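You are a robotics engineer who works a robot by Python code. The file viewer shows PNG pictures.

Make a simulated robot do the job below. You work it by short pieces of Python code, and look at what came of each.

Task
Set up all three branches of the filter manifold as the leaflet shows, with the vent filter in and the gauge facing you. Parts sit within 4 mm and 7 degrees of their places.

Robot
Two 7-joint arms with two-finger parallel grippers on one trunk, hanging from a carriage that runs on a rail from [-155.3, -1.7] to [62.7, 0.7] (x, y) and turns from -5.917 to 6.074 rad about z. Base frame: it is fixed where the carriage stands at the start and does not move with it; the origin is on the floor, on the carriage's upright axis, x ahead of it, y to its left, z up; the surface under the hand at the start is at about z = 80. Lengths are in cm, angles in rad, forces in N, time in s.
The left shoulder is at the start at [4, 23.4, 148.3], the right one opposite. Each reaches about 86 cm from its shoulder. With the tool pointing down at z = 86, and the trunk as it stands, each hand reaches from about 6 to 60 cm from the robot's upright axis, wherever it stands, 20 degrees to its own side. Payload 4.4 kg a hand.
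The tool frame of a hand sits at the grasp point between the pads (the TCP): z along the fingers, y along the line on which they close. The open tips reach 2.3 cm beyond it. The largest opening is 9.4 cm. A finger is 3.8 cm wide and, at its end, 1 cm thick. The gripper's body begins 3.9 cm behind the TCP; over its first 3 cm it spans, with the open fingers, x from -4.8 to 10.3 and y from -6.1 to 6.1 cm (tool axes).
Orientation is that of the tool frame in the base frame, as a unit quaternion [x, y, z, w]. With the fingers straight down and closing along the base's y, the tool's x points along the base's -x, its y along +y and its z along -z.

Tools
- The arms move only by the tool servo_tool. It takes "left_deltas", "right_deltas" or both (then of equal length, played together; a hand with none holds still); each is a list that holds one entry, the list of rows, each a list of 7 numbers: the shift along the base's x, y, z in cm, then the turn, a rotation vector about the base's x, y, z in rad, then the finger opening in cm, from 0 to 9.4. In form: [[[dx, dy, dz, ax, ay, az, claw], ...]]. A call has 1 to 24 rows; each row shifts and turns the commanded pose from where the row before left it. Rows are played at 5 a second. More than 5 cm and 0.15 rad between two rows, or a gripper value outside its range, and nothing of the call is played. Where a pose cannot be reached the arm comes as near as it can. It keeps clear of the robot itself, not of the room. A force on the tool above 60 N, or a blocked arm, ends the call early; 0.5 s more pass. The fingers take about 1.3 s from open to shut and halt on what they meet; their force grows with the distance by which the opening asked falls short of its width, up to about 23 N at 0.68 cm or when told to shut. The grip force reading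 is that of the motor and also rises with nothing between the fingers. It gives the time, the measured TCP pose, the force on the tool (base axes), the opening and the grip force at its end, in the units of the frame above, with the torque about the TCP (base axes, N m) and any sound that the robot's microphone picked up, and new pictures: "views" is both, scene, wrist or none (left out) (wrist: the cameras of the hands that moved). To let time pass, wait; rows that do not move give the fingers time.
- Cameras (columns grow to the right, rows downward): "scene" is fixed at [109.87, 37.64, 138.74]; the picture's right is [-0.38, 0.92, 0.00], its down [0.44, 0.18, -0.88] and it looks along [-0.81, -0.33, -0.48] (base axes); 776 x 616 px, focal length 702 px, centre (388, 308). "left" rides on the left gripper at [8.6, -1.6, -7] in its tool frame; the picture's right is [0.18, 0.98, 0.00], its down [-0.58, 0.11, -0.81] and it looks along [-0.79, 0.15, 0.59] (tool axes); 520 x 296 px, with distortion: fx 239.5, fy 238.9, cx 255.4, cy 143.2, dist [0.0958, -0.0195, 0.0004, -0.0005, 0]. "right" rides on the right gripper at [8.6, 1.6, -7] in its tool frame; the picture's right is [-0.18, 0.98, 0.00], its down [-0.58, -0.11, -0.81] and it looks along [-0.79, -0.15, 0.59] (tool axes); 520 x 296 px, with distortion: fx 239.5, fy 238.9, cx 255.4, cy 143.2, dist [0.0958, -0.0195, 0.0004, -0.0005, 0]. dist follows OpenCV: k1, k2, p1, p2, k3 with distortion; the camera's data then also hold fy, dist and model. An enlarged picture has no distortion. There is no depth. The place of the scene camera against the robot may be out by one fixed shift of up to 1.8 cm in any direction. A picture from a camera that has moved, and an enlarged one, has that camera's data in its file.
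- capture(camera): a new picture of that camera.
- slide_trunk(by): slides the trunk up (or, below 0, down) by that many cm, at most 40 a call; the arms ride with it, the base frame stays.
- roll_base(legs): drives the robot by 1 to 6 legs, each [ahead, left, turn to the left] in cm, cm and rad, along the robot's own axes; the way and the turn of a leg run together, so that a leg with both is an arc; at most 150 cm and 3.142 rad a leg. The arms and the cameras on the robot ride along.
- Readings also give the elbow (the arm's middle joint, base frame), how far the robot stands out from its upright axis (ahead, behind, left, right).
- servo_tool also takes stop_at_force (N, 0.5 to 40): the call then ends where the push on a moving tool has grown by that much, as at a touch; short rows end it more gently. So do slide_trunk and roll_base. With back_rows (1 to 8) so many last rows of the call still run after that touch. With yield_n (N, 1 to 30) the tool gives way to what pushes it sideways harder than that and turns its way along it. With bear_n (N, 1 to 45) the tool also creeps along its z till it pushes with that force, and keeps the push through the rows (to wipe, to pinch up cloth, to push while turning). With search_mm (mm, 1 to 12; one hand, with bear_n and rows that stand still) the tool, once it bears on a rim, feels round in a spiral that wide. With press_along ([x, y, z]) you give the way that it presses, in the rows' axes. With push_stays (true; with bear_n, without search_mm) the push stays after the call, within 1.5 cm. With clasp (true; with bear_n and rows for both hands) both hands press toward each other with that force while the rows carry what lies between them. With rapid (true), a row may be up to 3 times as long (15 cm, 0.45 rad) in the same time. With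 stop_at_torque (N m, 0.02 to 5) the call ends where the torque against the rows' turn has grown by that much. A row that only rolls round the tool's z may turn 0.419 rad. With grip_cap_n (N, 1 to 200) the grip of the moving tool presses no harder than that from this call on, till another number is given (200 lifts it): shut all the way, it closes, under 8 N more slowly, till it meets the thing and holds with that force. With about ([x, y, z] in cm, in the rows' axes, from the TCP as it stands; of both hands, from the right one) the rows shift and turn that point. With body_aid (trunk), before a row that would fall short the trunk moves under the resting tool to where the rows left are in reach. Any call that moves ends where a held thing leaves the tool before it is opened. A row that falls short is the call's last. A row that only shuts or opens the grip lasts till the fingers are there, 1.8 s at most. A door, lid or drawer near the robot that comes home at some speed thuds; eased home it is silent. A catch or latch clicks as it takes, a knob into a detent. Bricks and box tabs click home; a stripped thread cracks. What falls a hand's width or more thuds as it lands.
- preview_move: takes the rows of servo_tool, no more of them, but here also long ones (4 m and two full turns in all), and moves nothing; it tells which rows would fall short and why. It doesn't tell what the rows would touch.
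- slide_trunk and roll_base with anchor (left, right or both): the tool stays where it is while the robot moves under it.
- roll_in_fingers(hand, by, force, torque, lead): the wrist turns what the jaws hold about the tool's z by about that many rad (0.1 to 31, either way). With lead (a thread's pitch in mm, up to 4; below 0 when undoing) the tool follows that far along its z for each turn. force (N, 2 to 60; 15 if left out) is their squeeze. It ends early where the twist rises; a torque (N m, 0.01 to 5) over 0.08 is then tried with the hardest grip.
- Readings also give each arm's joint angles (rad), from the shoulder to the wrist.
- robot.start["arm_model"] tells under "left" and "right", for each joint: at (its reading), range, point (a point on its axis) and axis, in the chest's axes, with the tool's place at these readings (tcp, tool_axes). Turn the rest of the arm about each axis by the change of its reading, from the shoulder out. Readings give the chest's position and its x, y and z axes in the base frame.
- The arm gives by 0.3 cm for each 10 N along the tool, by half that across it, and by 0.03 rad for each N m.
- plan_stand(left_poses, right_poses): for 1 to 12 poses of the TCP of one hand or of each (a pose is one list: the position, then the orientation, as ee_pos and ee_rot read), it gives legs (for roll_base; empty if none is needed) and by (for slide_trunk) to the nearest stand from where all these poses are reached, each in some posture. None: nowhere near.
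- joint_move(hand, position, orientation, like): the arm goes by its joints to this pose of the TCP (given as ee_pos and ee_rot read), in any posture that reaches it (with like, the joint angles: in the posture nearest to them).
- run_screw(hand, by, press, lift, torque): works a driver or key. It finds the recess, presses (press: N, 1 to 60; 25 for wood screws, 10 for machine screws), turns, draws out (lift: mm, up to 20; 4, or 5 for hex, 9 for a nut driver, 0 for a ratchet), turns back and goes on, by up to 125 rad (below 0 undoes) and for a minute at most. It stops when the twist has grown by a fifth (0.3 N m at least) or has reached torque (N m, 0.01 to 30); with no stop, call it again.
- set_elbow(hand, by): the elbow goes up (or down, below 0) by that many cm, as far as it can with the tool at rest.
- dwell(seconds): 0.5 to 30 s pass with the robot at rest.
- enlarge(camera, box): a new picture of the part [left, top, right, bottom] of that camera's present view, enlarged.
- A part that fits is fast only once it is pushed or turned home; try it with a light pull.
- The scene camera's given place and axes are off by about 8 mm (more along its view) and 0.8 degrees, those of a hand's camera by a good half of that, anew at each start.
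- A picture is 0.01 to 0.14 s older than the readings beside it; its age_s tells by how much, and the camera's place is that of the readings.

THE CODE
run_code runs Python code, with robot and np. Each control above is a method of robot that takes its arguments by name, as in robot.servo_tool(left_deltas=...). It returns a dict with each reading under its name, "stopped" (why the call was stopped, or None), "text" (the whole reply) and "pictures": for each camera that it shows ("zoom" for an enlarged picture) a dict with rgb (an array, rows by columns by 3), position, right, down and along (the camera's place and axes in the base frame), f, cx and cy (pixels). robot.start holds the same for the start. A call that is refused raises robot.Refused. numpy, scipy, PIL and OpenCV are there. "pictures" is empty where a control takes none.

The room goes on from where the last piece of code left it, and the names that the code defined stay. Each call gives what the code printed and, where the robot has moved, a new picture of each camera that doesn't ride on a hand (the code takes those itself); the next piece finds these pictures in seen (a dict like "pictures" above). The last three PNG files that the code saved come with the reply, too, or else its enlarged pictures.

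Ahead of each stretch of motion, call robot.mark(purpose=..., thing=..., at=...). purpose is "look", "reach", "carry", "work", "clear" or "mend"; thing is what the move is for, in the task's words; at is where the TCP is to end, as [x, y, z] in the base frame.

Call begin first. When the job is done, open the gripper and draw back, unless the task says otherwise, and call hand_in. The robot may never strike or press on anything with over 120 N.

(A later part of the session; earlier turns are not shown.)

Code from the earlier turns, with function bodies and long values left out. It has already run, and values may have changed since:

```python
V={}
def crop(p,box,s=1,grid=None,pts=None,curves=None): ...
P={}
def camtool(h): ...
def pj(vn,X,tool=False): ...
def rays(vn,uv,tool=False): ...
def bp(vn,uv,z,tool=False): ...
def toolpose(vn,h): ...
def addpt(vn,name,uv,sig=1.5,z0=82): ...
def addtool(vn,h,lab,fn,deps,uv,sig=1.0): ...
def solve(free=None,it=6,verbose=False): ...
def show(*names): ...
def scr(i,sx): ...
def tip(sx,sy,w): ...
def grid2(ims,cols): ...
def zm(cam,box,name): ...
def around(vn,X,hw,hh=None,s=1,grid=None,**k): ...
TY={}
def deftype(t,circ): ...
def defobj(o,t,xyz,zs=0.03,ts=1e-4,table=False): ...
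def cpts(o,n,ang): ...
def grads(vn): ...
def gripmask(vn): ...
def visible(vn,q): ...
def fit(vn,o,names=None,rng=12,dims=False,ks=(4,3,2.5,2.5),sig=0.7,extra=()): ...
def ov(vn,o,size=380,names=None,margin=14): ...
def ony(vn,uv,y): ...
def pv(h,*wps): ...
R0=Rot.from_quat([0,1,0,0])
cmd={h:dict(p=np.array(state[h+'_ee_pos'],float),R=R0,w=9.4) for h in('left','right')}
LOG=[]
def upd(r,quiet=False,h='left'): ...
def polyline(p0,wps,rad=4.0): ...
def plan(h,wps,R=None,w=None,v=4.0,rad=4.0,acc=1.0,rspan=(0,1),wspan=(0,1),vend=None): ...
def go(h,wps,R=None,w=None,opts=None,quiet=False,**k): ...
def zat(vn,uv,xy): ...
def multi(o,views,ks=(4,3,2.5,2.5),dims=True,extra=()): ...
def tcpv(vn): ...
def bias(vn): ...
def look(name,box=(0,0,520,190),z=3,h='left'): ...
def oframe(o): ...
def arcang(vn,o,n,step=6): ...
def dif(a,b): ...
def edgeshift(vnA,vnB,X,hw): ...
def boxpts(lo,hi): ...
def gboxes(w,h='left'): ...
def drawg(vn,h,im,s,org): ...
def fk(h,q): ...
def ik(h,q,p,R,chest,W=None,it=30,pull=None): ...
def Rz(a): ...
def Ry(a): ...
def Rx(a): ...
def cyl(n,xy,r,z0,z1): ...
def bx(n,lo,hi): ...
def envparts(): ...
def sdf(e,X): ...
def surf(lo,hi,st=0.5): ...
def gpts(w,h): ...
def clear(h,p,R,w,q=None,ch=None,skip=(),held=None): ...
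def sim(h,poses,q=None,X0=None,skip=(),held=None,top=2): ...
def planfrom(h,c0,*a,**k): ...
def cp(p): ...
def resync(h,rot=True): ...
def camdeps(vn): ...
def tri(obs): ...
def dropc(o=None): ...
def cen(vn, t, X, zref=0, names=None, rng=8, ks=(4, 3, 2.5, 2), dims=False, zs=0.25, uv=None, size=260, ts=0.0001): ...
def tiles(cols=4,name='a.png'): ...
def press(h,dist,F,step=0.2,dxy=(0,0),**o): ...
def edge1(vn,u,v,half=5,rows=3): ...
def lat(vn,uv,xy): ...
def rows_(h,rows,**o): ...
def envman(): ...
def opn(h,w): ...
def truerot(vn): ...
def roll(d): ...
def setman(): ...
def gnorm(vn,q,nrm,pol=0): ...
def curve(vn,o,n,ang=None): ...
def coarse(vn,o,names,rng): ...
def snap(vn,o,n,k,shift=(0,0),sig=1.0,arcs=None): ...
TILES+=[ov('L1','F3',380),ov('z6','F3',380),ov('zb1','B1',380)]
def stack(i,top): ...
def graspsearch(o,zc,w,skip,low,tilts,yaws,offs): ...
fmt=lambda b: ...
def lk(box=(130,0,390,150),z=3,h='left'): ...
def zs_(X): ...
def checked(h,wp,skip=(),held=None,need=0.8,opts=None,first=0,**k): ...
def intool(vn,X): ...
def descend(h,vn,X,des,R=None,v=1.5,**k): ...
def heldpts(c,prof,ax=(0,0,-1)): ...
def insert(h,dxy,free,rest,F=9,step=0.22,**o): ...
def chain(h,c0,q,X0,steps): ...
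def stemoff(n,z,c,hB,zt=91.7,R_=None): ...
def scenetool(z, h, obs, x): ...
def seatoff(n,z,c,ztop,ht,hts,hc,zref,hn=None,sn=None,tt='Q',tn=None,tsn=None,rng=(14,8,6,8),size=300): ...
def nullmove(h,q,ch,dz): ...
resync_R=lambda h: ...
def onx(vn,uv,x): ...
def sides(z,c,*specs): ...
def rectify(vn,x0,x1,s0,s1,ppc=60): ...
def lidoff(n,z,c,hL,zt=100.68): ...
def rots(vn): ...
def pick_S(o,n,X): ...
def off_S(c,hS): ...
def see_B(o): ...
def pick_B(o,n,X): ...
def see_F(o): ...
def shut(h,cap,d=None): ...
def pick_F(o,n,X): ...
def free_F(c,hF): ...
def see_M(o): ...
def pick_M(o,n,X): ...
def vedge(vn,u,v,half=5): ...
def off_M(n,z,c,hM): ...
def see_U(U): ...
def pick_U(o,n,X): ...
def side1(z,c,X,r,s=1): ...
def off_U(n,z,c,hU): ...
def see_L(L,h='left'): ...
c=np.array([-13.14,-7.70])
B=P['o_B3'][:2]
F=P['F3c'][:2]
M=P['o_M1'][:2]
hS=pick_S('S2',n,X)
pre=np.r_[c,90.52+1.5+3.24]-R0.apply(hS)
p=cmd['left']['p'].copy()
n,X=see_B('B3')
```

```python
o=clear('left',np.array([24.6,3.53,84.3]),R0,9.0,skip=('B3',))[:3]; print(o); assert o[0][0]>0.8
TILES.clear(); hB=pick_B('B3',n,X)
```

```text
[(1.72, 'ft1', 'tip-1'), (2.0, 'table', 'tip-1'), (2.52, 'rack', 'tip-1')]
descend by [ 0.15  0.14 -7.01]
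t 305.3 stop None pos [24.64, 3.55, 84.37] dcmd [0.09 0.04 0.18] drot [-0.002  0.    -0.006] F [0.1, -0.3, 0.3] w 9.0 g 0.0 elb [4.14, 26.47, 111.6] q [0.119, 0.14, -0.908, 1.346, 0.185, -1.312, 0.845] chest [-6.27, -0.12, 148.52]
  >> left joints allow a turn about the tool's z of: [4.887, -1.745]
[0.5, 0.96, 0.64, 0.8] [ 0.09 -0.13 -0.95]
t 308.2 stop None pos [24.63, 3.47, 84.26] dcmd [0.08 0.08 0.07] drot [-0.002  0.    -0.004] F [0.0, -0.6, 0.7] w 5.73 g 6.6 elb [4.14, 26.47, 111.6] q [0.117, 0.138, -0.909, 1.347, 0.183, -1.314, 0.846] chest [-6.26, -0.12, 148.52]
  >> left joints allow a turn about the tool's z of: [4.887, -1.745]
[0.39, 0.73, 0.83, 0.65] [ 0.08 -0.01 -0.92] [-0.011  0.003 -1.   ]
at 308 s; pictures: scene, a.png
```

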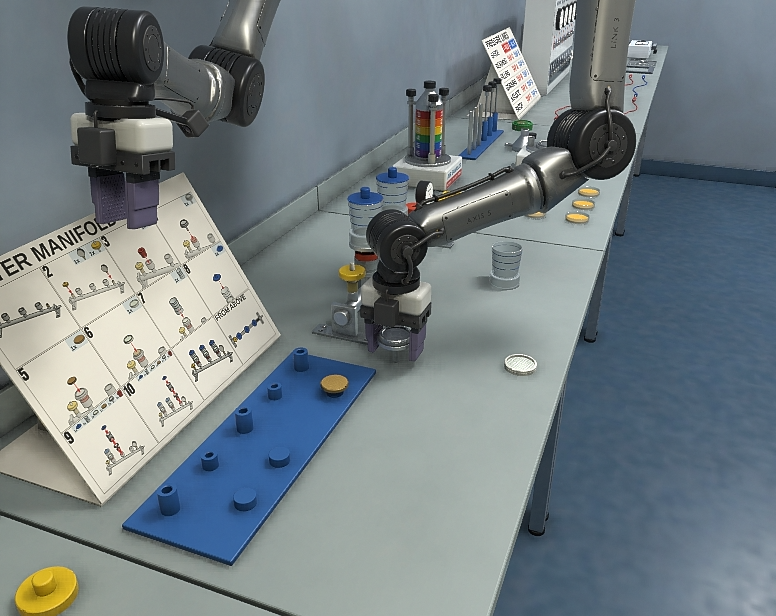

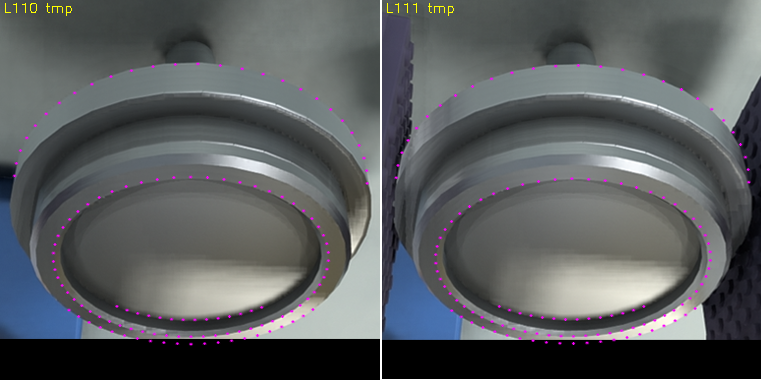

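```python
p=cmd['left']['p'].copy()
pre=np.r_[c,91.65+1.5+5.22]-R0.apply(hB)
robot.mark(purpose='carry',thing='steel base into the stopper of branch 3',at=(pre-[0,0,4.3]).round(1).tolist())
hp=heldpts(hB,[(0,2.5),(-1.3,2.9),(-1.9,2.9),(-5.22,.6)])
r=checked('left',[p+[0,0,6],(p[0]-8,6,97),(c[0]+2,5,101),pre+[0,0,3],pre],held=hp,vend=.5,v=4.5,acc=.9,rad=3.5,skip=('table',),opts=dict(grip_cap_n=20))
TILES.clear(); n=lk((190,0,330,110),z=4); z=zs_(np.r_[c,94]); d=stemoff(n,z,c,hB); tiles()
```

```text
plan 20 rows lim 0.29 6 err 0.0 [(1.45, 'stk3', 'held'), (1.69, 'Gs', 'held'), (2.63, 'c3', 'held')]
t 312.6 stop None pos [-12.79, -7.72, 97.49] dcmd [ 0.27 -0.03  0.04] drot [ 0.     0.    -0.006] F [-0.9, -0.9, -1.0] w 5.7 g 18.0 elb [-19.74, 24.49, 115.02] q [-0.494, 0.108, -1.367, 1.826, -0.463, -1.607, 1.314] chest [-6.26, -0.12, 148.55]
  >> left joints allow a turn about the tool's z of: [3.491, -2.094]
hand only [-0.33 -0.12 -1.76] [0.17] [0.38, 0.45] | both [-0.34 -0.11 -1.77] [array([ 0.4, -0.1]), array([-0.1, -0. ])] [array([ 1.4, -0.2]), array([-0.6, -0.1])] hole [-13.09  -7.71  91.65] stem w 31.0 lean -0.008 tip in tool [-0.    0.02  4.2 ]
at 313 s; pictures: scene, a.png
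```

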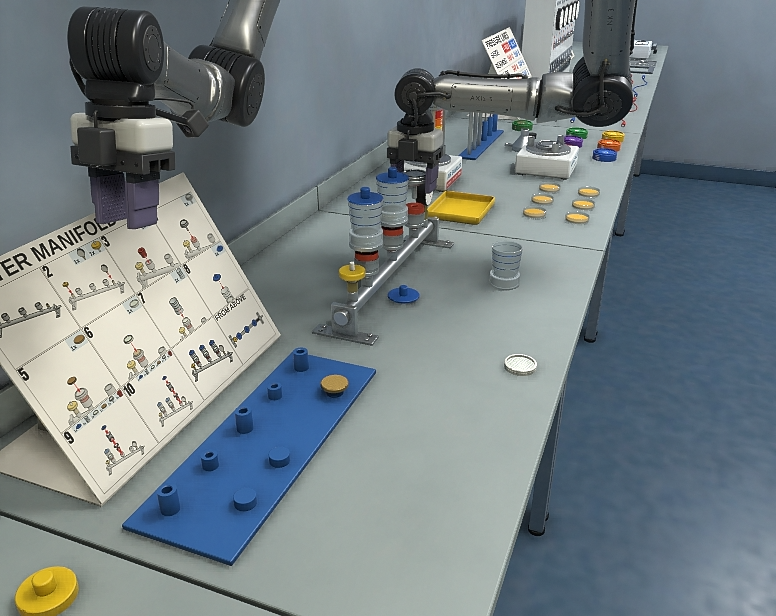

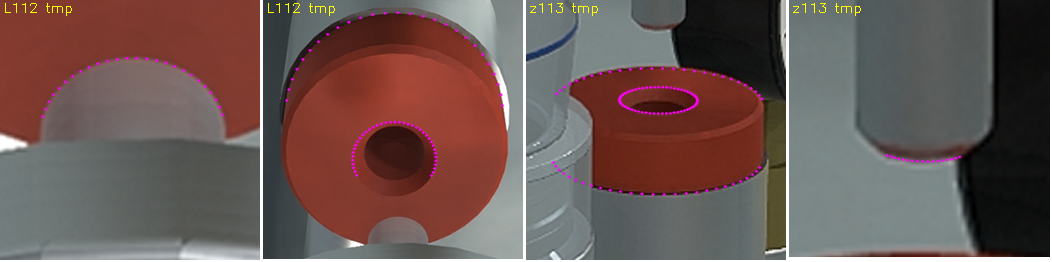

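```python
r=rows_('left',[[-0.14,-0.05,-0.25],[-0.11,-0.04,-0.3],[-0.03,-0.01,-0.3]])
TILES.clear(); n=lk((190,0,330,110),z=4); z=zs_(np.r_[c,94]); d=stemoff(n,z,c,hB); tiles()
```

```text
t 313.5 stop None pos [-13.26, -7.88, 96.6] dcmd [ 0.08 -0.09 -0.  ] drot [ 0.     0.    -0.004] F [0.0, -0.5, -1.4] w 5.7 g 18.3 elb [-19.8, 24.28, 115.28] q [-0.494, 0.105, -1.365, 1.792, -0.463, -1.58, 1.325] chest [-6.27, -0.12, 148.55]
  >> left joints allow a turn about the tool's z of: [3.491, -2.094]
went down 0.89 T [0.0, -0.02, 0.01]
hand only [ 0.04  0.03 -0.82] [0.18] [0.45, 0.4] | both [ 0.05  0.04 -0.84] [array([-3.3,  0.6]), array([1.7, 0.2])] [array([-2.9,  0.6]), array([1.5, 0.1])] hole [-13.18  -7.67  91.61] stem w 30.8 lean -0.005 tip in tool [-0.05 -0.03  4.23]
at 314 s; pictures: scene, a.png
```

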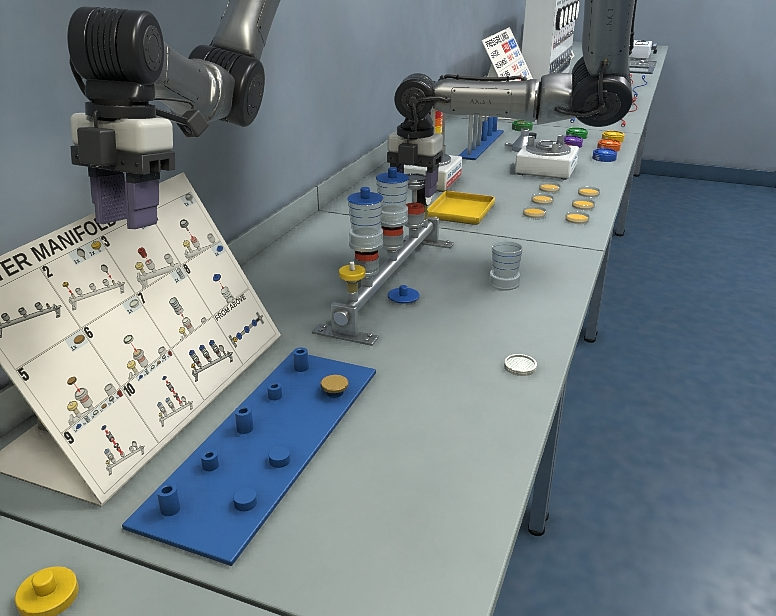

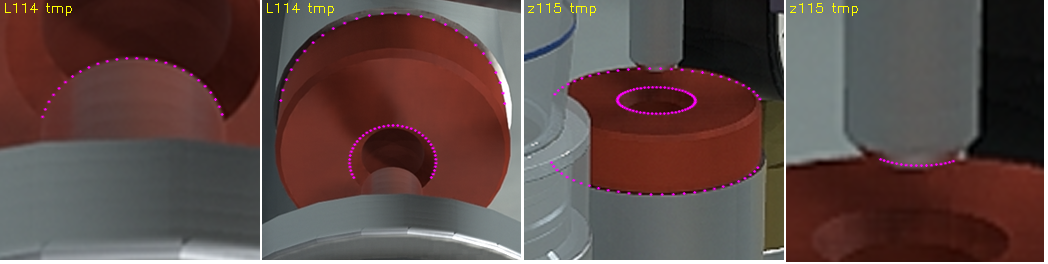

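```python
robot.mark(purpose='work',thing='press steel base into the stopper of branch 3',at=(cmd['left']['p']-[0,0,3.5]).round(1).tolist())
r=insert('left',[0.04,0.03],0.45,3.9,F=14)
z=zs_(np.r_[c,92.5]); n=lk((170,0,350,170))
print('top z',(np.array(r['left_ee_pos'])+R0.apply(hB)).round(2))
```

```text
t 318.0 stop stopped in row 20 (left hand): the force on the tool changed by as much as was asked; the commanded pose now lies on the row's line, as far along as the tool got pos [-13.1, -7.92, 93.08] dcmd [ 0.2  -0.16  0.83] drot [-0.002  0.    -0.006] F [-0.7, 0.4, 1.1] w 5.7 g 18.0 elb [-18.75, 24.02, 114.54] q [-0.468, 0.099, -1.349, 1.688, -0.435, -1.487, 1.353] chest [-6.27, -0.13, 148.54]
  >> left joints allow a turn about the tool's z of: [3.491, -2.094]
  >> stopped in row 20 (left hand): the force on the tool changed by as much as was asked; the commanded pose now lies on the row's line, as far along as the tool got
went down 3.52 T [-0.04, -0.02, 0.01]
top z [-13.18  -7.93  94.  ]
at 318 s; pictures: scene, 716_zoom.png, 717_zoom.png, 718_zoom.png
```

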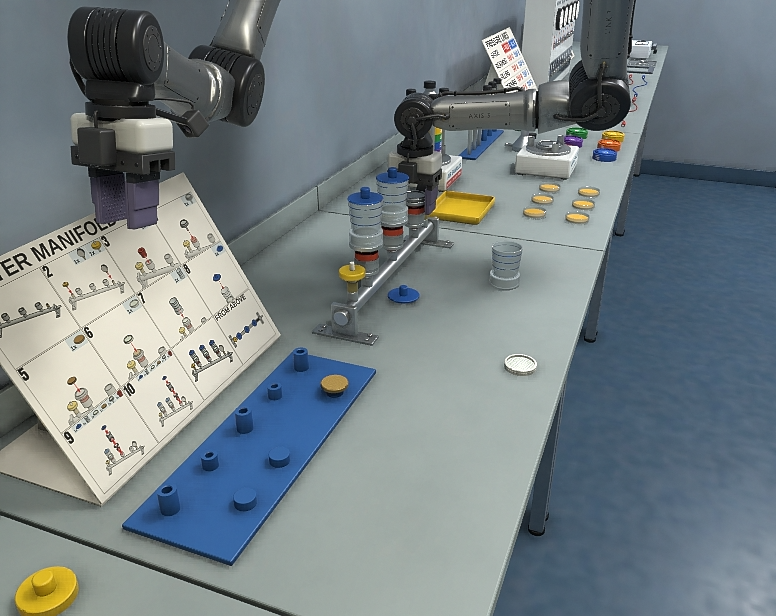

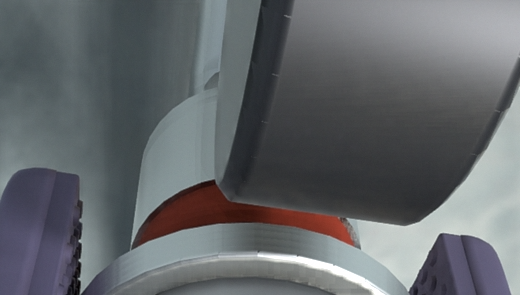

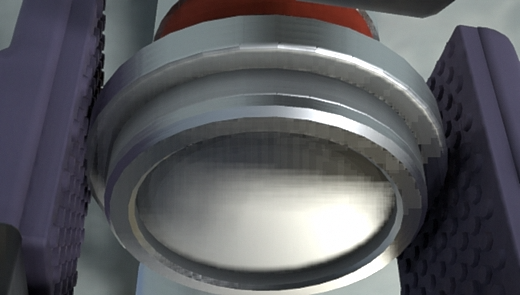

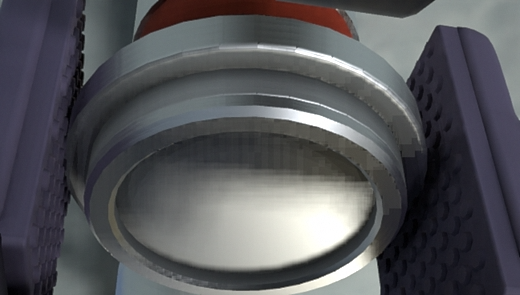

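```python
p=cmd['left']['p'].copy()
robot.mark(purpose='clear',thing='steel base of branch 3',at=(p+[0,0,7]).round(1).tolist())
opn('left',7.2); stack(3,94.05)
robot.mark(purpose='reach',thing='frit for branch 3',at=[float(round(F[0],1)),float(round(F[1],1)),83.8])
r=checked('left',[p+[0,0,7],(c[0]+2,5,101),(22,5.5,98),(F[0],F[1],94),(F[0],F[1],90)],w=5.6,wspan=(.3,1),skip=('stk3','stk3b','c3'),vend=.5,v=4.5,rad=3.5)
TILES.clear(); n,X=see_F('F3')
```

```text
t 318.8 stop None pos [-13.1, -7.91, 93.08] dcmd [0.   0.01 0.  ] drot [-0.002  0.    -0.006] F [-0.5, 0.1, 0.5] w 7.21 g 0.0 elb [-18.75, 24.02, 114.54] q [-0.468, 0.099, -1.349, 1.688, -0.435, -1.487, 1.353] chest [-6.26, -0.12, 148.55]
  >> left joints allow a turn about the tool's z of: [3.491, -2.094]
plan 22 rows lim 0.25 6 err 0.0 [(2.82, 'Gs', 'fin1'), (4.2, 'stk2b', 'box'), (4.81, 'c3n', 'tip1')]
t 323.7 stop None pos [36.78, -0.96, 90.07] dcmd [0.01 0.22 0.07] drot [ 0.002  0.002 -0.006] F [-1.1, 0.1, 0.4] w 5.59 g 0.0 elb [13.34, 19.93, 114.51] q [0.368, -0.035, -0.827, 1.121, 0.25, -1.407, 0.745] chest [-6.21, -0.0, 148.6]
  >> left joints allow a turn about the tool's z of: [4.363, -1.047]
[36.72 -1.2  82.65] [0.4, 0.39] [ 0.05 -0.19  7.46] [-0.01  0.16  0.11]
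at 324 s; pictures: scene, 722_zoom.png, 723_zoom.png
```

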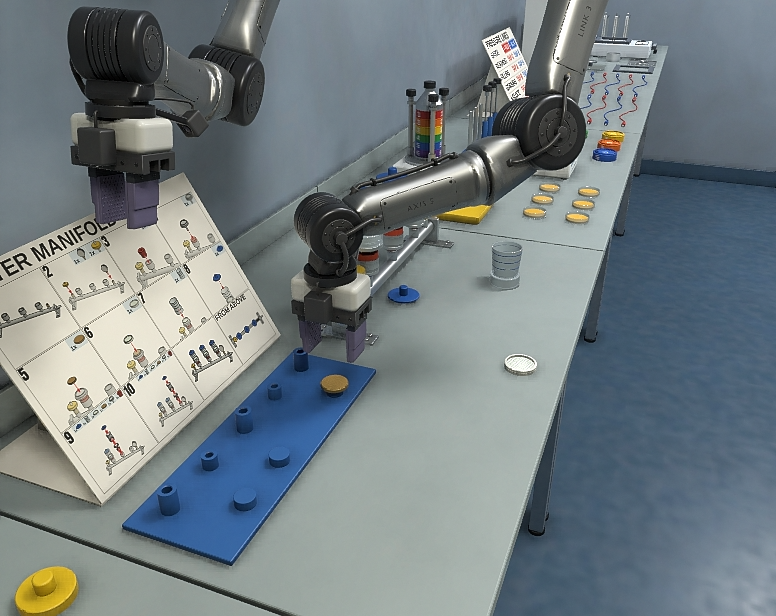

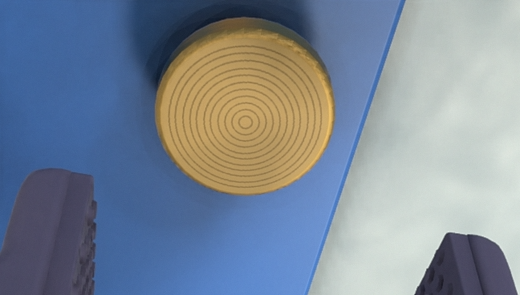

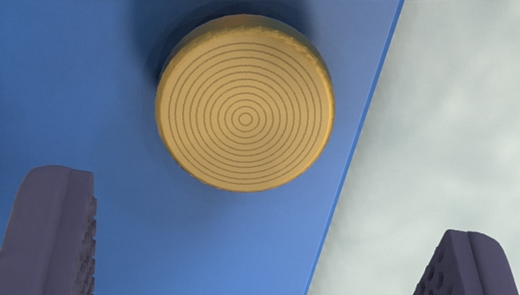

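```python
q,i=sim('left',[(np.array([36.72,-1.2,zz]),R0,5.6) for zz in (88,86,84.4)],skip=('F3',),top=4); print(i); assert i['near'][0][0]>0.6
TILES.clear(); hF=pick_F('F3',n,X); tiles()
```

```text
{'err': np.float64(0.0), 'lim': (np.float64(0.31), 2), 'jump': np.float64(0.1), 'near': [(1.3, 'rack', 'tip-1'), (2.1, 'table', 'tip-1'), (2.54, 'k1', 'fin-1'), (2.98, 'k2', 'tip-1')]}
descend by [-0.04 -0.18 -5.6 ]
t 325.8 stop None pos [36.64, -1.2, 84.36] dcmd [-0.09  0.17 -0.04] drot [ 0.     0.002 -0.004] F [0.3, -0.8, -0.3] w 5.59 g 0.0 elb [13.98, 17.25, 115.42] q [0.401, -0.108, -0.826, 0.829, 0.241, -1.194, 0.707] chest [-6.21, -0.01, 148.6]
  >> left joints allow a turn about the tool's z of: [4.189, -0.873]
[0.27, 0.35] [-0.04 -0.    1.83]
t 327.3 stop None pos [36.65, -1.16, 84.25] dcmd [-0.08  0.21 -0.15] drot [ 0.     0.002 -0.004] F [0.9, -0.4, -0.2] w 3.88 g 10.9 elb [13.98, 17.25, 115.42] q [0.403, -0.108, -0.826, 0.822, 0.241, -1.189, 0.705] chest [-6.22, -0.0, 148.6]
  >> left joints allow a turn about the tool's z of: [4.189, -0.873]
[0.37, 0.29] [-0.03 -0.02  1.7 ] [-0.004 -0.001 -1.   ]
at 327 s; pictures: scene, a.png
```

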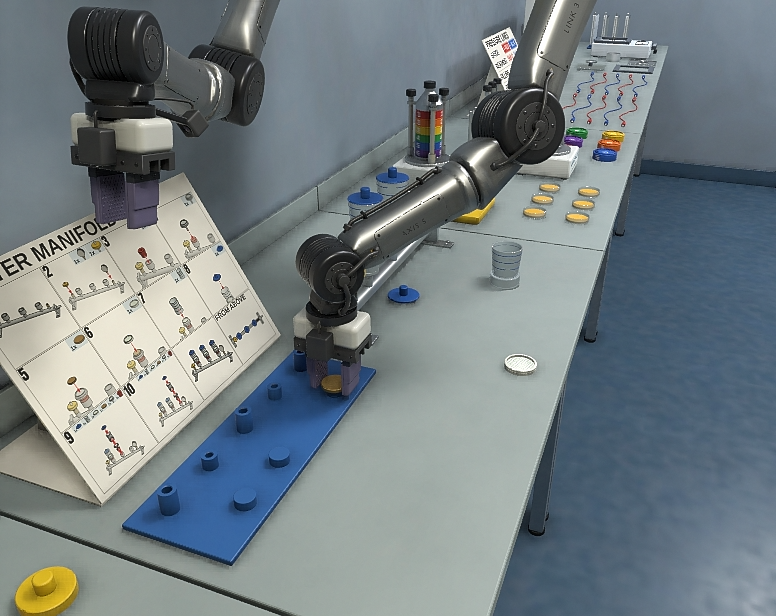

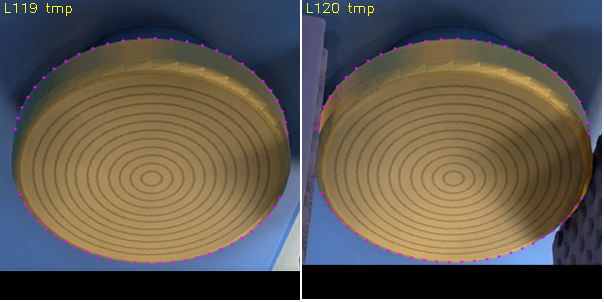

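```python
print(TY['Q']); print(TY['F']); print({k:v for k,v in P.items() if k in ('dimB','dimF') or (isinstance(k,str) and k[:2] in ('B.','F.','Q.'))})
print([k for k in P.keys()])
for l in LOG:
    p=l['left_ee_pos']
    if abs(p[1]+7.6)<1 and 95<p[2]<98.5 and 3.7<l['left_width']<4.0: print(l['t'],p,l['left_width'],l['left_contact_force'],l['stopped'])
n=lk((170,30,350,150),z=3)
```

```text
{'flb': [(-80, 80)], 'ft': [(85, 125)], 'rt': [(-80, 80)], 'in': [(-80, 80)]}
{'top': [(100, 260)], 'bot': [(-80, 80)]}
{}
['cam_scene', 'cam_left', 'cam_right', 'scr', 'tip', 'tn_S0_left', 'tn_S0_right', 'lf5', 'n_R0', 'lf2', 'yk', 'rackA', 'n_L0', 'rackB', 'B1c', 'B2c', 'S1c', 'table', 'c_S_top', 'c_S_ch', 'c_S_fl', 'c_S_bot', 'c_B_in', 'c_B_out', 'c_B_flb', 'c_B_flt', 'c_B_tip', 'c_F_top', 'c_F_bot', 'c_M_top', 'c_M_in', 'c_M_bot', 'c_U_top', 'c_U_tin', 'c_U_bot', 'c_U_sk', 'c_L_top', 'c_L_bot', 'c_L_kb', 'c_L_kt', 'c_V_top', 'c_V_bot', 'c_V_tip', 'c_V_nb', 'c_V_nt', 'o_S1', 'o_S2', 'o_S3', 'o_B1', 'o_B2', 'o_B3', 'o_F1', 'o_F2', 'o_F3', 'o_M1', 'o_M2', 'o_M3', 'o_U1', 'o_U2', 'o_U3', 'o_L1', 'o_L2', 'o_L3', 'o_V', 'Vnt', 'n_L1', 'F3c', 'k3', 'k4', 'k2', 'F2c', 'tn_S1v_left', 'n_L2', 'o_Vf', 'n_L4', 'n_L5', 'c_P_out', 'c_P_ch', 'c_C_out', 'c_C_in', 'c_C_hole', 'o_pV', 'o_c1', 'n_L7', 'o_tmp', 'pVc', 'c1c', 'n_L8', 'c_G_dial', 'c_G_back', 'o_G', 'n_L10', 'c_G_fr', 'c_G_bk', 'n_L11', 'c_N_e0', 'c_N_e1', 'n_L14z', 'pGc', 'n_L15z', 'n_L13', 'n_L3', 'F1c', 'S2c', 'M2c', 'n_L14', 'M3c', 'U3c', 'L3c', 'c_M_tn', 'c_M_mem', 'c_B_fl', 'n_L17', 'n_L18', 'n_L19', 'n_L21', 'n_L23', 'n_L24', 'n_L25', 'n_L27', 'c_T_e0', 'c_T_e1', 'c_H_ch', 'c_H_top', 'c_H_fl', 'c_H_chn', 'n_L29', 'n_L31', 'n_L33', 'n_L36', 'n_L37', 'c_Q_flb', 'c_Q_ft', 'c_Q_rt', 'c_Q_in', 'c_FS_top', 'c_FS_bot', 'n_L39', 'n_L41',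 'n_L43', 'n_L44', 'n_L47', 'c_MH_in', 'c_MH_top', 'c_MH_bot', 'c_MS_in', 'c_MS_top', 'c_MS_bot', 'c_MS_tn', 'c_MS_mem', 'c_MX_hin', 'c_MX_htop', 'c_MX_hbot', 'c_MX_sin', 'c_MX_stop', 'c_MX_sbot', 'c_MX_stn', 'c_MX_smem', 'n_L49', 'n_L51', 'n_L53', 'n_L55', 'n_L56', 'c_MT_in', 'c_MT_mem', 'c_MT_top', 'n_L58', 'n_R60', 'n_R61', 'n_R62', 'c_R_o', 'c_R_i', 'c_LD_top', 'c_LD_bot', 'n_R64', 'n_L66', 'n_L67', 'n_L68', 'n_L71', 'n_L72', 'n_L73', 'n_L74', 'n_L75', 'n_L78', 'n_L79', 'n_L80', 'n_L81', 'n_L83', 'n_L85', 'n_L87', 'n_L88', 'n_L89', 'n_L91', 'n_L93', 'n_L94', 'n_L95', 'c_MT_far', 'n_L98', 'n_L99', 'n_L100', 'n_L103', 'n_L104', 'n_L105', 'n_L108', 'n_L109', 'n_L110', 'n_L111', 'n_L112', 'n_L114', 'n_L117', 'n_L118', 'n_L119', 'n_L120']
63.1 [10.9, -7.5, 96.53] 3.86 [-0.2, -0.7, -1.1] None
105.6 [10.82, -7.44, 97.58] 3.86 [0.0, -0.4, -0.8] None
108.4 [10.82, -7.53, 96.31] 3.86 [1.0, 0.0, 0.5] stopped in row 12 (left hand): the force on the tool changed by as much as was asked; the commanded pose now lies on the row's line, as far along as the tool got
186.7 [-0.92, -7.66, 96.83] 3.83 [0.5, -0.7, -0.4] None
225.5 [-1.1, -7.49, 97.63] 3.9 [0.0, 0.0, -0.2] None
228.2 [-1.23, -7.6, 96.31] 3.9 [-0.6, 0.0, -0.1] stopped in row 11 (left hand): the force on the tool changed by as much as was asked; the commanded pose now lies on the row's line, as far along as the tool got
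293.6 [-13.0, -7.76, 96.8] 3.8 [-0.3, 0.4, -0.8] None
at 327 s; pictures: 733_zoom.png, 734_zoom.png, 735_zoom.png
```

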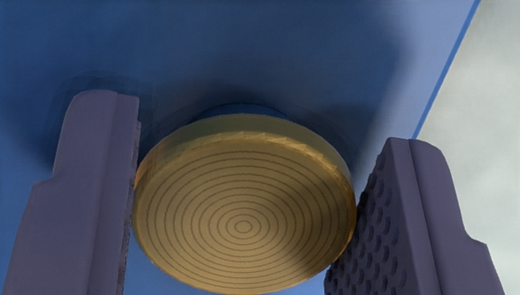

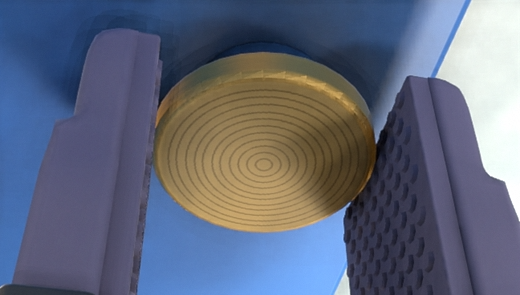

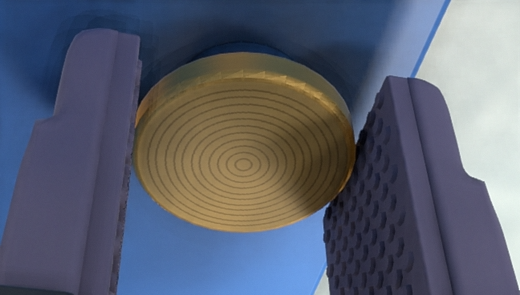

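```python
p=cmd['left']['p'].copy()
pre=np.r_[c,95.75]-R0.apply(hF)
robot.mark(purpose='carry',thing='frit into the base of branch 3',at=(pre-[0,0,1.15]).round(1).tolist())
hp=heldpts(hF,[(0,2.0),(-.6,2.0)])
r=checked('left',[p+[0,0,6],(22,6,97),(c[0]+2,5,101),pre+[0,0,3],pre],held=hp,vend=.5,v=4.5,acc=.9,rad=3.5,skip=('pedF3','rack'))
TILES.clear(); n=lk((190,10,330,140),z=4); z=zs_(np.r_[c,95]); d1,d2=seatoff(n,z,c,94.0,'F','FS',hF,.6); tiles()
```

```text
plan 23 rows lim 0.27 6 err 0.0 [(1.1, 'stk3b', 'held'), (1.54, 'Gs', 'held'), (2.7, 'table', 'held')]
t 332.2 stop None pos [-13.19, -7.53, 97.42] dcmd [-0.02  0.15 -0.03] drot [ 0.002  0.002 -0.004] F [0.6, -0.4, -0.9] w 3.88 g 10.4 elb [-19.92, 24.15, 115.41] q [-0.513, 0.112, -1.356, 1.827, -0.476, -1.599, 1.307] chest [-6.16, -0.18, 148.72]
  >> left joints allow a turn about the tool's z of: [3.665, -2.094]
hand only [ 0.04 -0.35 -1.75] | both [ 0.07 -0.33 -1.78] [array([-2.8,  0.6]), array([1.2, 0.2])] [array([-2.4,  0.5]), array([1.1, 0.2])] seat [-13.15  -7.74  93.95] held [-0.05 -0.02  1.72] [ 0.02 -0.07  1.64] [0.31, 0.28] [1.0, 0.48, 0.64] [0.5, 0.44, 1.05, 0.92] [0.68, 0.71]
at 332 s; pictures: scene, a.png
```

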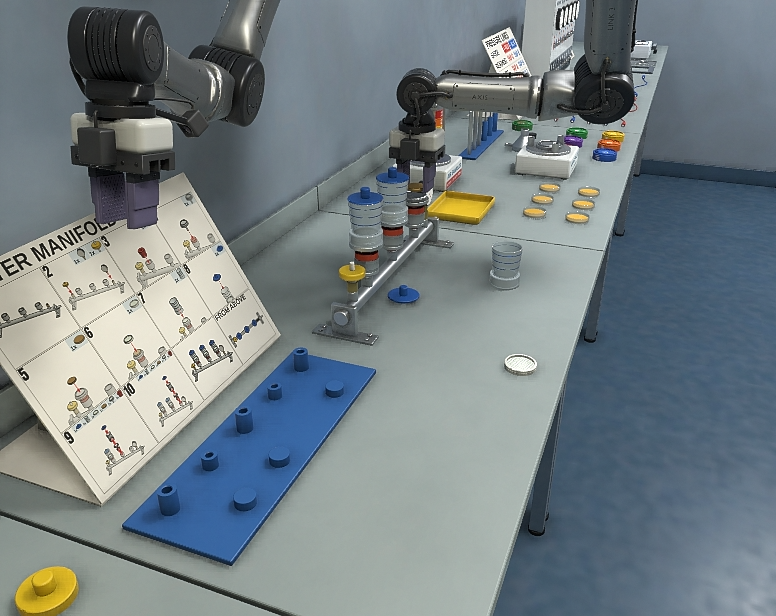

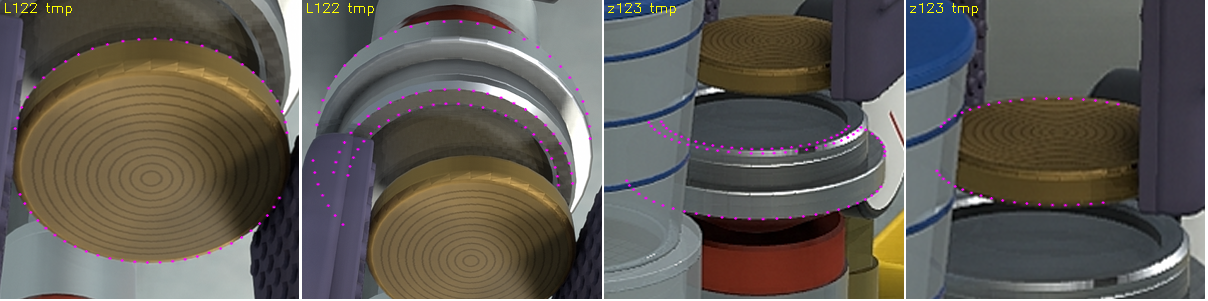

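```python
r=rows_('left',[[0.03,-0.15,-0.2],[0.02,-0.13,-0.3],[0.0,-0.04,-0.25]])
TILES.clear(); n=lk((190,10,330,140),z=4); z=zs_(np.r_[c,95]); d1,d2=seatoff(n,z,c,94.0,'F','FS',hF,.6); tiles()
```

```text
t 333.1 stop None pos [-13.19, -7.81, 96.76] dcmd [-0.07  0.19  0.06] drot [ 0.002  0.002 -0.004] F [-0.2, 0.2, 0.2] w 3.88 g 10.7 elb [-19.83, 24.04, 115.43] q [-0.508, 0.103, -1.351, 1.798, -0.471, -1.58, 1.311] chest [-6.17, -0.18, 148.72]
  >> left joints allow a turn about the tool's z of: [3.491, -2.094]
went down 0.66 T [-0.01, -0.03, -0.04]
hand only [-0.03 -0.02 -1.02] | both [ 0.05 -0.06 -1.09] [array([ 1.1, -0.2]), array([-0.3, -0.1])] [array([-2.5,  0.4]), array([1.2, 0.1])] seat [-13.07  -7.71  93.97] held [-0.04 -0.02  1.71] [-0.03 -0.01  1.7 ] [0.41, 0.34] [0.83, 0.38, 0.73] [0.39, 0.51, 0.98, 0.76] [0.54, 0.67]
at 333 s; pictures: scene, a.png
```

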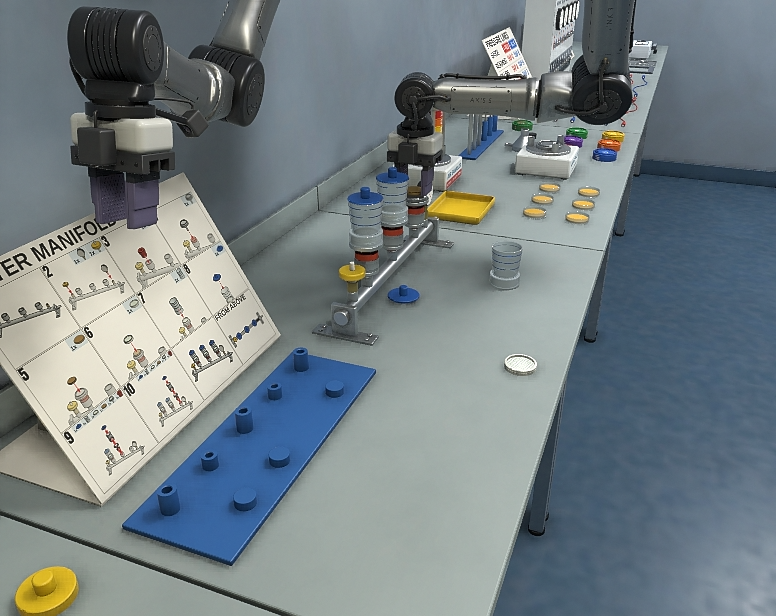

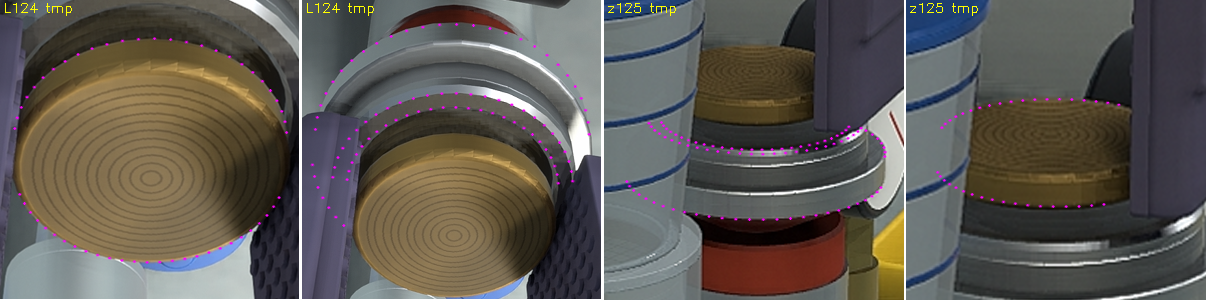

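```python
r=rows_('left',[[0.01,-0.03,-0.15]]+[[0,0,-0.1]]*9,stop_at_force=4)
TILES.clear(); n=lk((190,10,330,140),z=4); z=zs_(np.r_[c,95]); d1,d2=seatoff(n,z,c,94.0,'F','FS',hF,.6); tiles()
```

```text
t 334.9 stop stopped in row 6 (left hand): the force on the tool changed by as much as was asked; the commanded pose now lies on the row's line, as far along as the tool got pos [-13.13, -7.99, 96.31] dcmd [-0.02  0.04  0.66] drot [ 0.     0.002 -0.004] F [0.1, 0.3, 0.4] w 3.88 g 11.4 elb [-20.22, 24.15, 115.27] q [-0.506, 0.099, -1.347, 1.782, -0.469, -1.567, 1.312] chest [-6.17, -0.19, 148.71]
  >> left joints allow a turn about the tool's z of: [3.491, -2.094]
  >> stopped in row 6 (left hand): the force on the tool changed by as much as was asked; the commanded pose now lies on the row's line, as far along as the tool got
went down 0.45 T [-0.02, 0.02, 0.02]
hand only [-0.1   0.09 -0.46] | both [ 0.06  0.12 -0.64] [array([-0.8,  0.2]), array([0.4, 0.1])] [array([-1.3,  0.2]), array([0.7, 0.1])] seat [-13.07  -7.72  93.95] held [-0.05 -0.02  1.72] [-0.12 -0.02  1.78] [0.38, 0.53] [0.94, 0.62, 0.75] [0.57, 0.54, 0.75, 0.56] [0.42, 0.51]
at 335 s; pictures: scene, a.png
```

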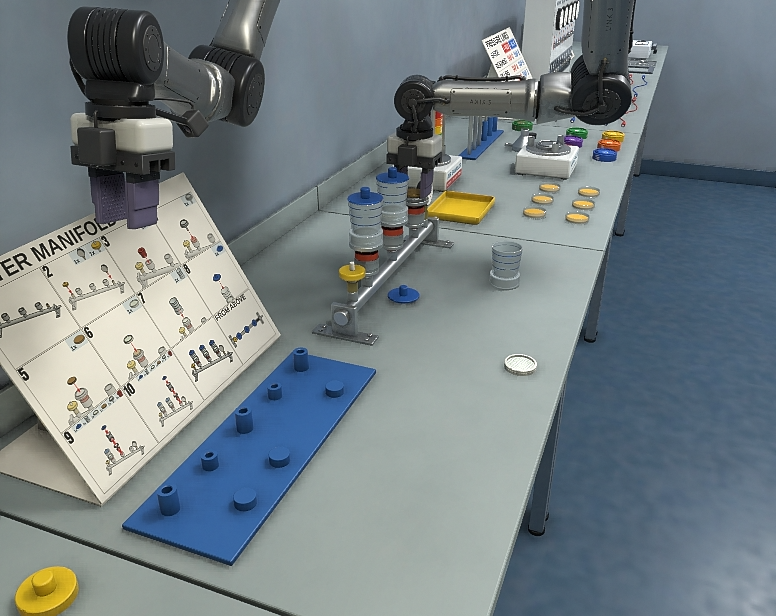

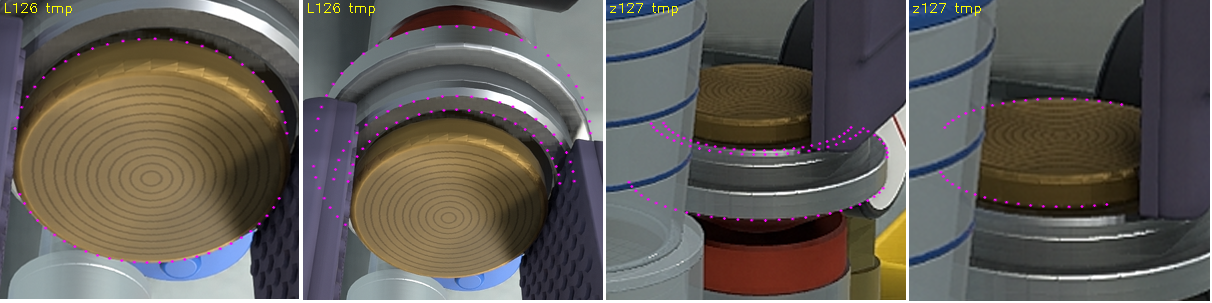

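```python
r=rows_('left',[[0.03,0.11,0.0]])
TILES.clear(); n=lk((190,10,330,140),z=4); z=zs_(np.r_[c,95]); d1,d2=seatoff(n,z,c,94.0,'F','FS',hF,.6); tiles()
```

```text
t 335.3 stop None pos [-13.29, -7.7, 96.24] dcmd [-0.19  0.18 -0.07] drot [ 0.     0.002 -0.004] F [-0.2, 0.3, 0.3] w 3.88 g 11.1 elb [-19.99, 23.65, 115.4] q [-0.508, 0.101, -1.347, 1.784, -0.469, -1.566, 1.312] chest [-6.16, -0.18, 148.72]
  >> left joints allow a turn about the tool's z of: [3.665, -2.094]
went down 0.07 T [-0.05, -0.02, 0.03]
hand only [-0.06  0.02 -0.49] | both [ 0.07  0.07 -0.63] [array([-0.3,  0. ]), array([0.3, 0. ])] [array([ 1.3, -0.3]), array([-0.4, -0.1])] seat [-12.98  -7.72  93.98] held [-0.04 -0.02  1.71] [-0.07 -0.02  1.73] [0.4, 0.31] [1.04, 0.54, 0.73] [0.57, 0.57, 0.69, 0.46] [0.45, 0.32]
at 335 s; pictures: scene, a.png
```

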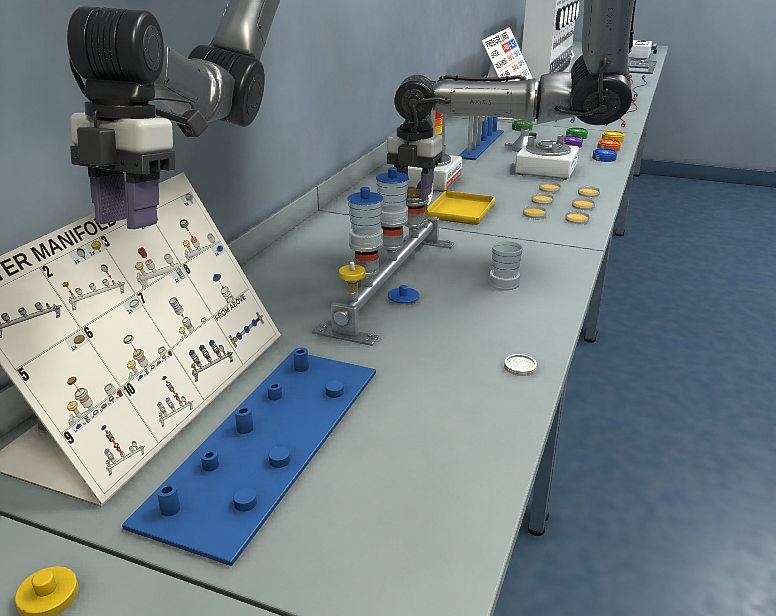

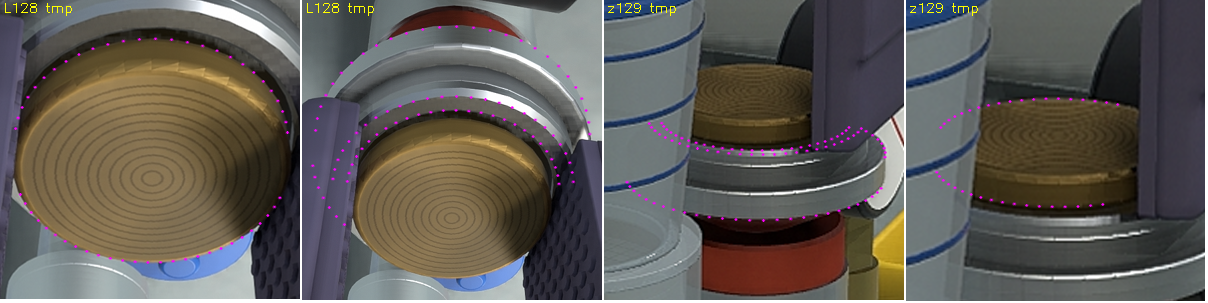

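```python
robot.mark(purpose='clear',thing='frit of branch 3',at=(cmd['left']['p']+[0,0,4]).round(1).tolist())
TILES.clear()
try: free_F(c,hF)
finally: tiles()
```

```text
t 336.3 stop None pos [-13.3, -7.69, 96.24] dcmd [-0.2   0.19 -0.07] drot [ 0.     0.002 -0.004] F [-0.4, 0.2, -0.4] w 6.22 g 0.1 elb [-19.99, 23.65, 115.4] q [-0.508, 0.101, -1.347, 1.784, -0.469, -1.566, 1.312] chest [-6.16, -0.18, 148.72]
  >> left joints allow a turn about the tool's z of: [3.665, -2.094]
[0.4, 0.61] [-0.03 -0.03  1.93] [-0.013  0.004 -1.   ]
at 336 s; pictures: scene, a.png
```

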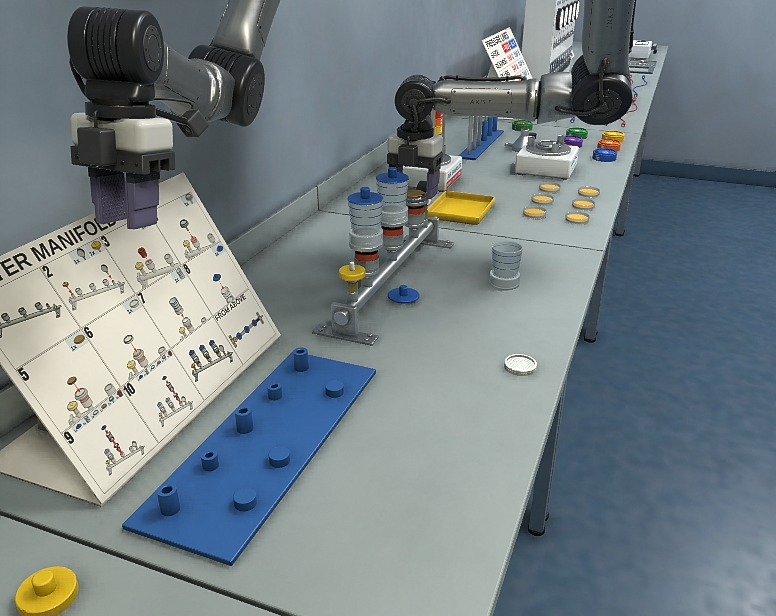

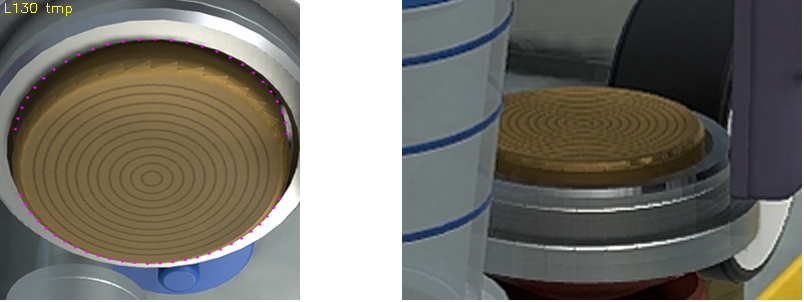

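```python
stack(3,94.35); cmd['left']['p']=np.array([-13.18,-7.78,96.28]); p=cmd['left']['p'].copy()
robot.mark(purpose='reach',thing='membrane for branch 3',at=[float(round(M[0],1)),float(round(M[1],1)),82.6])
r=checked('left',[p+[0,0,4],(c[0]+2,4,100),(M[0]-3,M[1]-2,93),(M[0],M[1],91),(M[0],M[1],88.3)],w=6.6,wspan=(.3,1),skip=('stk3','stk3b','c3'),vend=.5,v=4.5,rad=3.5)
TILES.clear(); n,X=see_M('M1'); tiles()
```

```text
plan 19 rows lim 0.3 4 err 0.0 [(2.52, 'Gs', 'tip1'), (4.29, 'stk2b', 'box'), (5.13, 'M1', 'tip-1')]
t 340.5 stop None pos [18.91, 21.86, 88.37] dcmd [0.01 0.06 0.07] drot [ 0.    -0.006 -0.006] F [-0.2, 0.3, 0.5] w 6.59 g 0.1 elb [-2.29, 43.81, 116.62] q [-0.054, 0.63, -0.846, 1.782, 0.37, -1.267, 0.838] chest [-6.17, -0.19, 148.74]
  >> left joints allow a turn about the tool's z of: [5.061, -3.142]
[18.96 22.04 80.77] [0.54, 0.24, 0.33, 0.5] [ 0.18 -0.06  7.47] [ 0.19  0.3  -0.06]
at 340 s; pictures: scene, a.png
```

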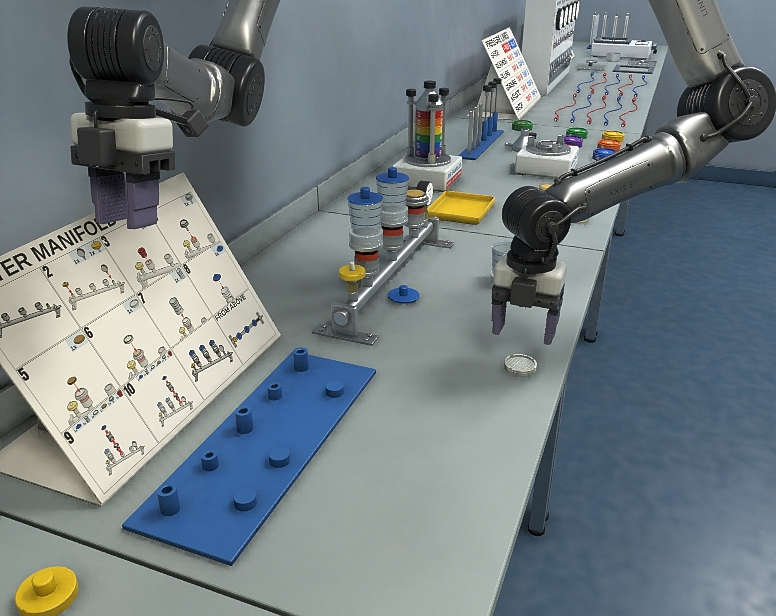

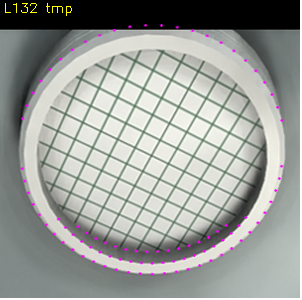

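```python
TILES.clear(); hM=pick_M('M1',n,X); tiles()
```

```text
descend by [-0.13 -0.06 -5.77]
t 343.4 stop None pos [18.86, 21.74, 82.55] dcmd [0.09 0.   0.02] drot [ 0.    -0.006 -0.006] F [0.5, -0.3, -0.5] w 6.59 g 0.1 elb [-1.85, 41.03, 115.52] q [-0.04, 0.552, -0.866, 1.564, 0.344, -1.121, 0.787] chest [-6.17, -0.18, 148.74]
  >> left joints allow a turn about the tool's z of: [5.061, -3.142]
t 344.7 stop None pos [18.85, 21.72, 82.54] dcmd [ 0.08 -0.02  0.01] drot [ 0.    -0.006 -0.006] F [-0.2, -0.4, -0.2] w 4.89 g 11.2 elb [-1.85, 41.03, 115.52] q [-0.04, 0.552, -0.866, 1.562, 0.344, -1.121, 0.787] chest [-6.16, -0.18, 148.74]
  >> left joints allow a turn about the tool's z of: [5.061, -3.142]
[0.44, 0.31, 0.26] [ 0.02 -0.01  1.72] [-0.008 -0.001 -1.   ]
at 345 s; pictures: scene, a.png
```

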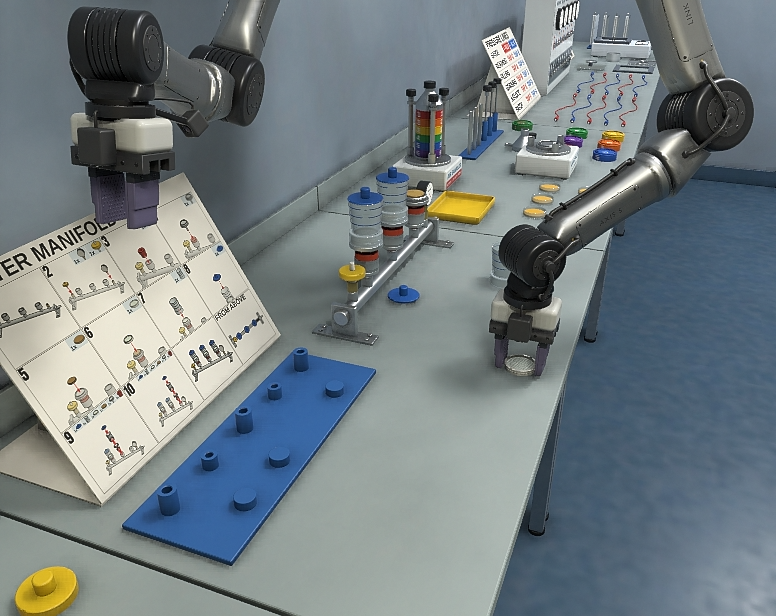

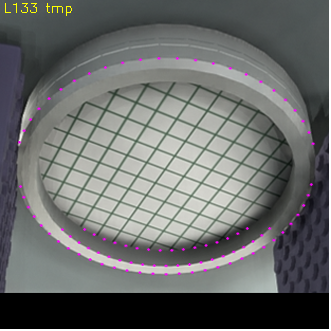

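```python
p=cmd['left']['p'].copy()
pre=np.r_[c,96.43]-R0.apply(hM)
robot.mark(purpose='carry',thing='membrane onto the frit of branch 3',at=(pre-[0,0,1.5]).round(1).tolist())
hp=heldpts(hM,[(0,2.5),(-.93,2.5)])
r=checked('left',[p+[0,0,5],(p[0]-8,p[1]-4,95),(c[0]+2,4,101),pre+[0,0,3],pre],held=hp,vend=.5,v=4.5,acc=.9,rad=3.5,skip=('table',))
TILES.clear(); n=lk((180,10,340,140),z=4); z=zs_(np.r_[c,95]); d=off_M(n,z,c,hM); TILES.append(crop(V[z],[290,220,510,420],1.6)); tiles()
```

```text
plan 20 rows lim 0.27 4 err 0.0 [(1.15, 'stk3b', 'held'), (1.19, 'Gs', 'held'), (3.73, 'stk3', 'held')]
t 349.0 stop None pos [-13.09, -7.62, 98.21] dcmd [0.03 0.07 0.06] drot [-0.002  0.004 -0.004] F [-0.6, -0.7, 0.2] w 4.89 g 10.9 elb [-20.85, 24.21, 116.19] q [-0.534, 0.103, -1.342, 1.843, -0.494, -1.606, 1.279] chest [-6.17, -0.18, 148.71]
  >> left joints allow a turn about the tool's z of: [3.665, -2.094]
hand only [-0.07 -0.11 -2.49] [-0.02 -0.    1.71] [0.44, 0.58] [0.95, 0.61, 0.47]
scene: flange bottom 92.61 ring bottom 95.68 gap 1.73
with that gap [ 0.06 -0.08 -2.66]
at 349 s; pictures: scene, a.png
```

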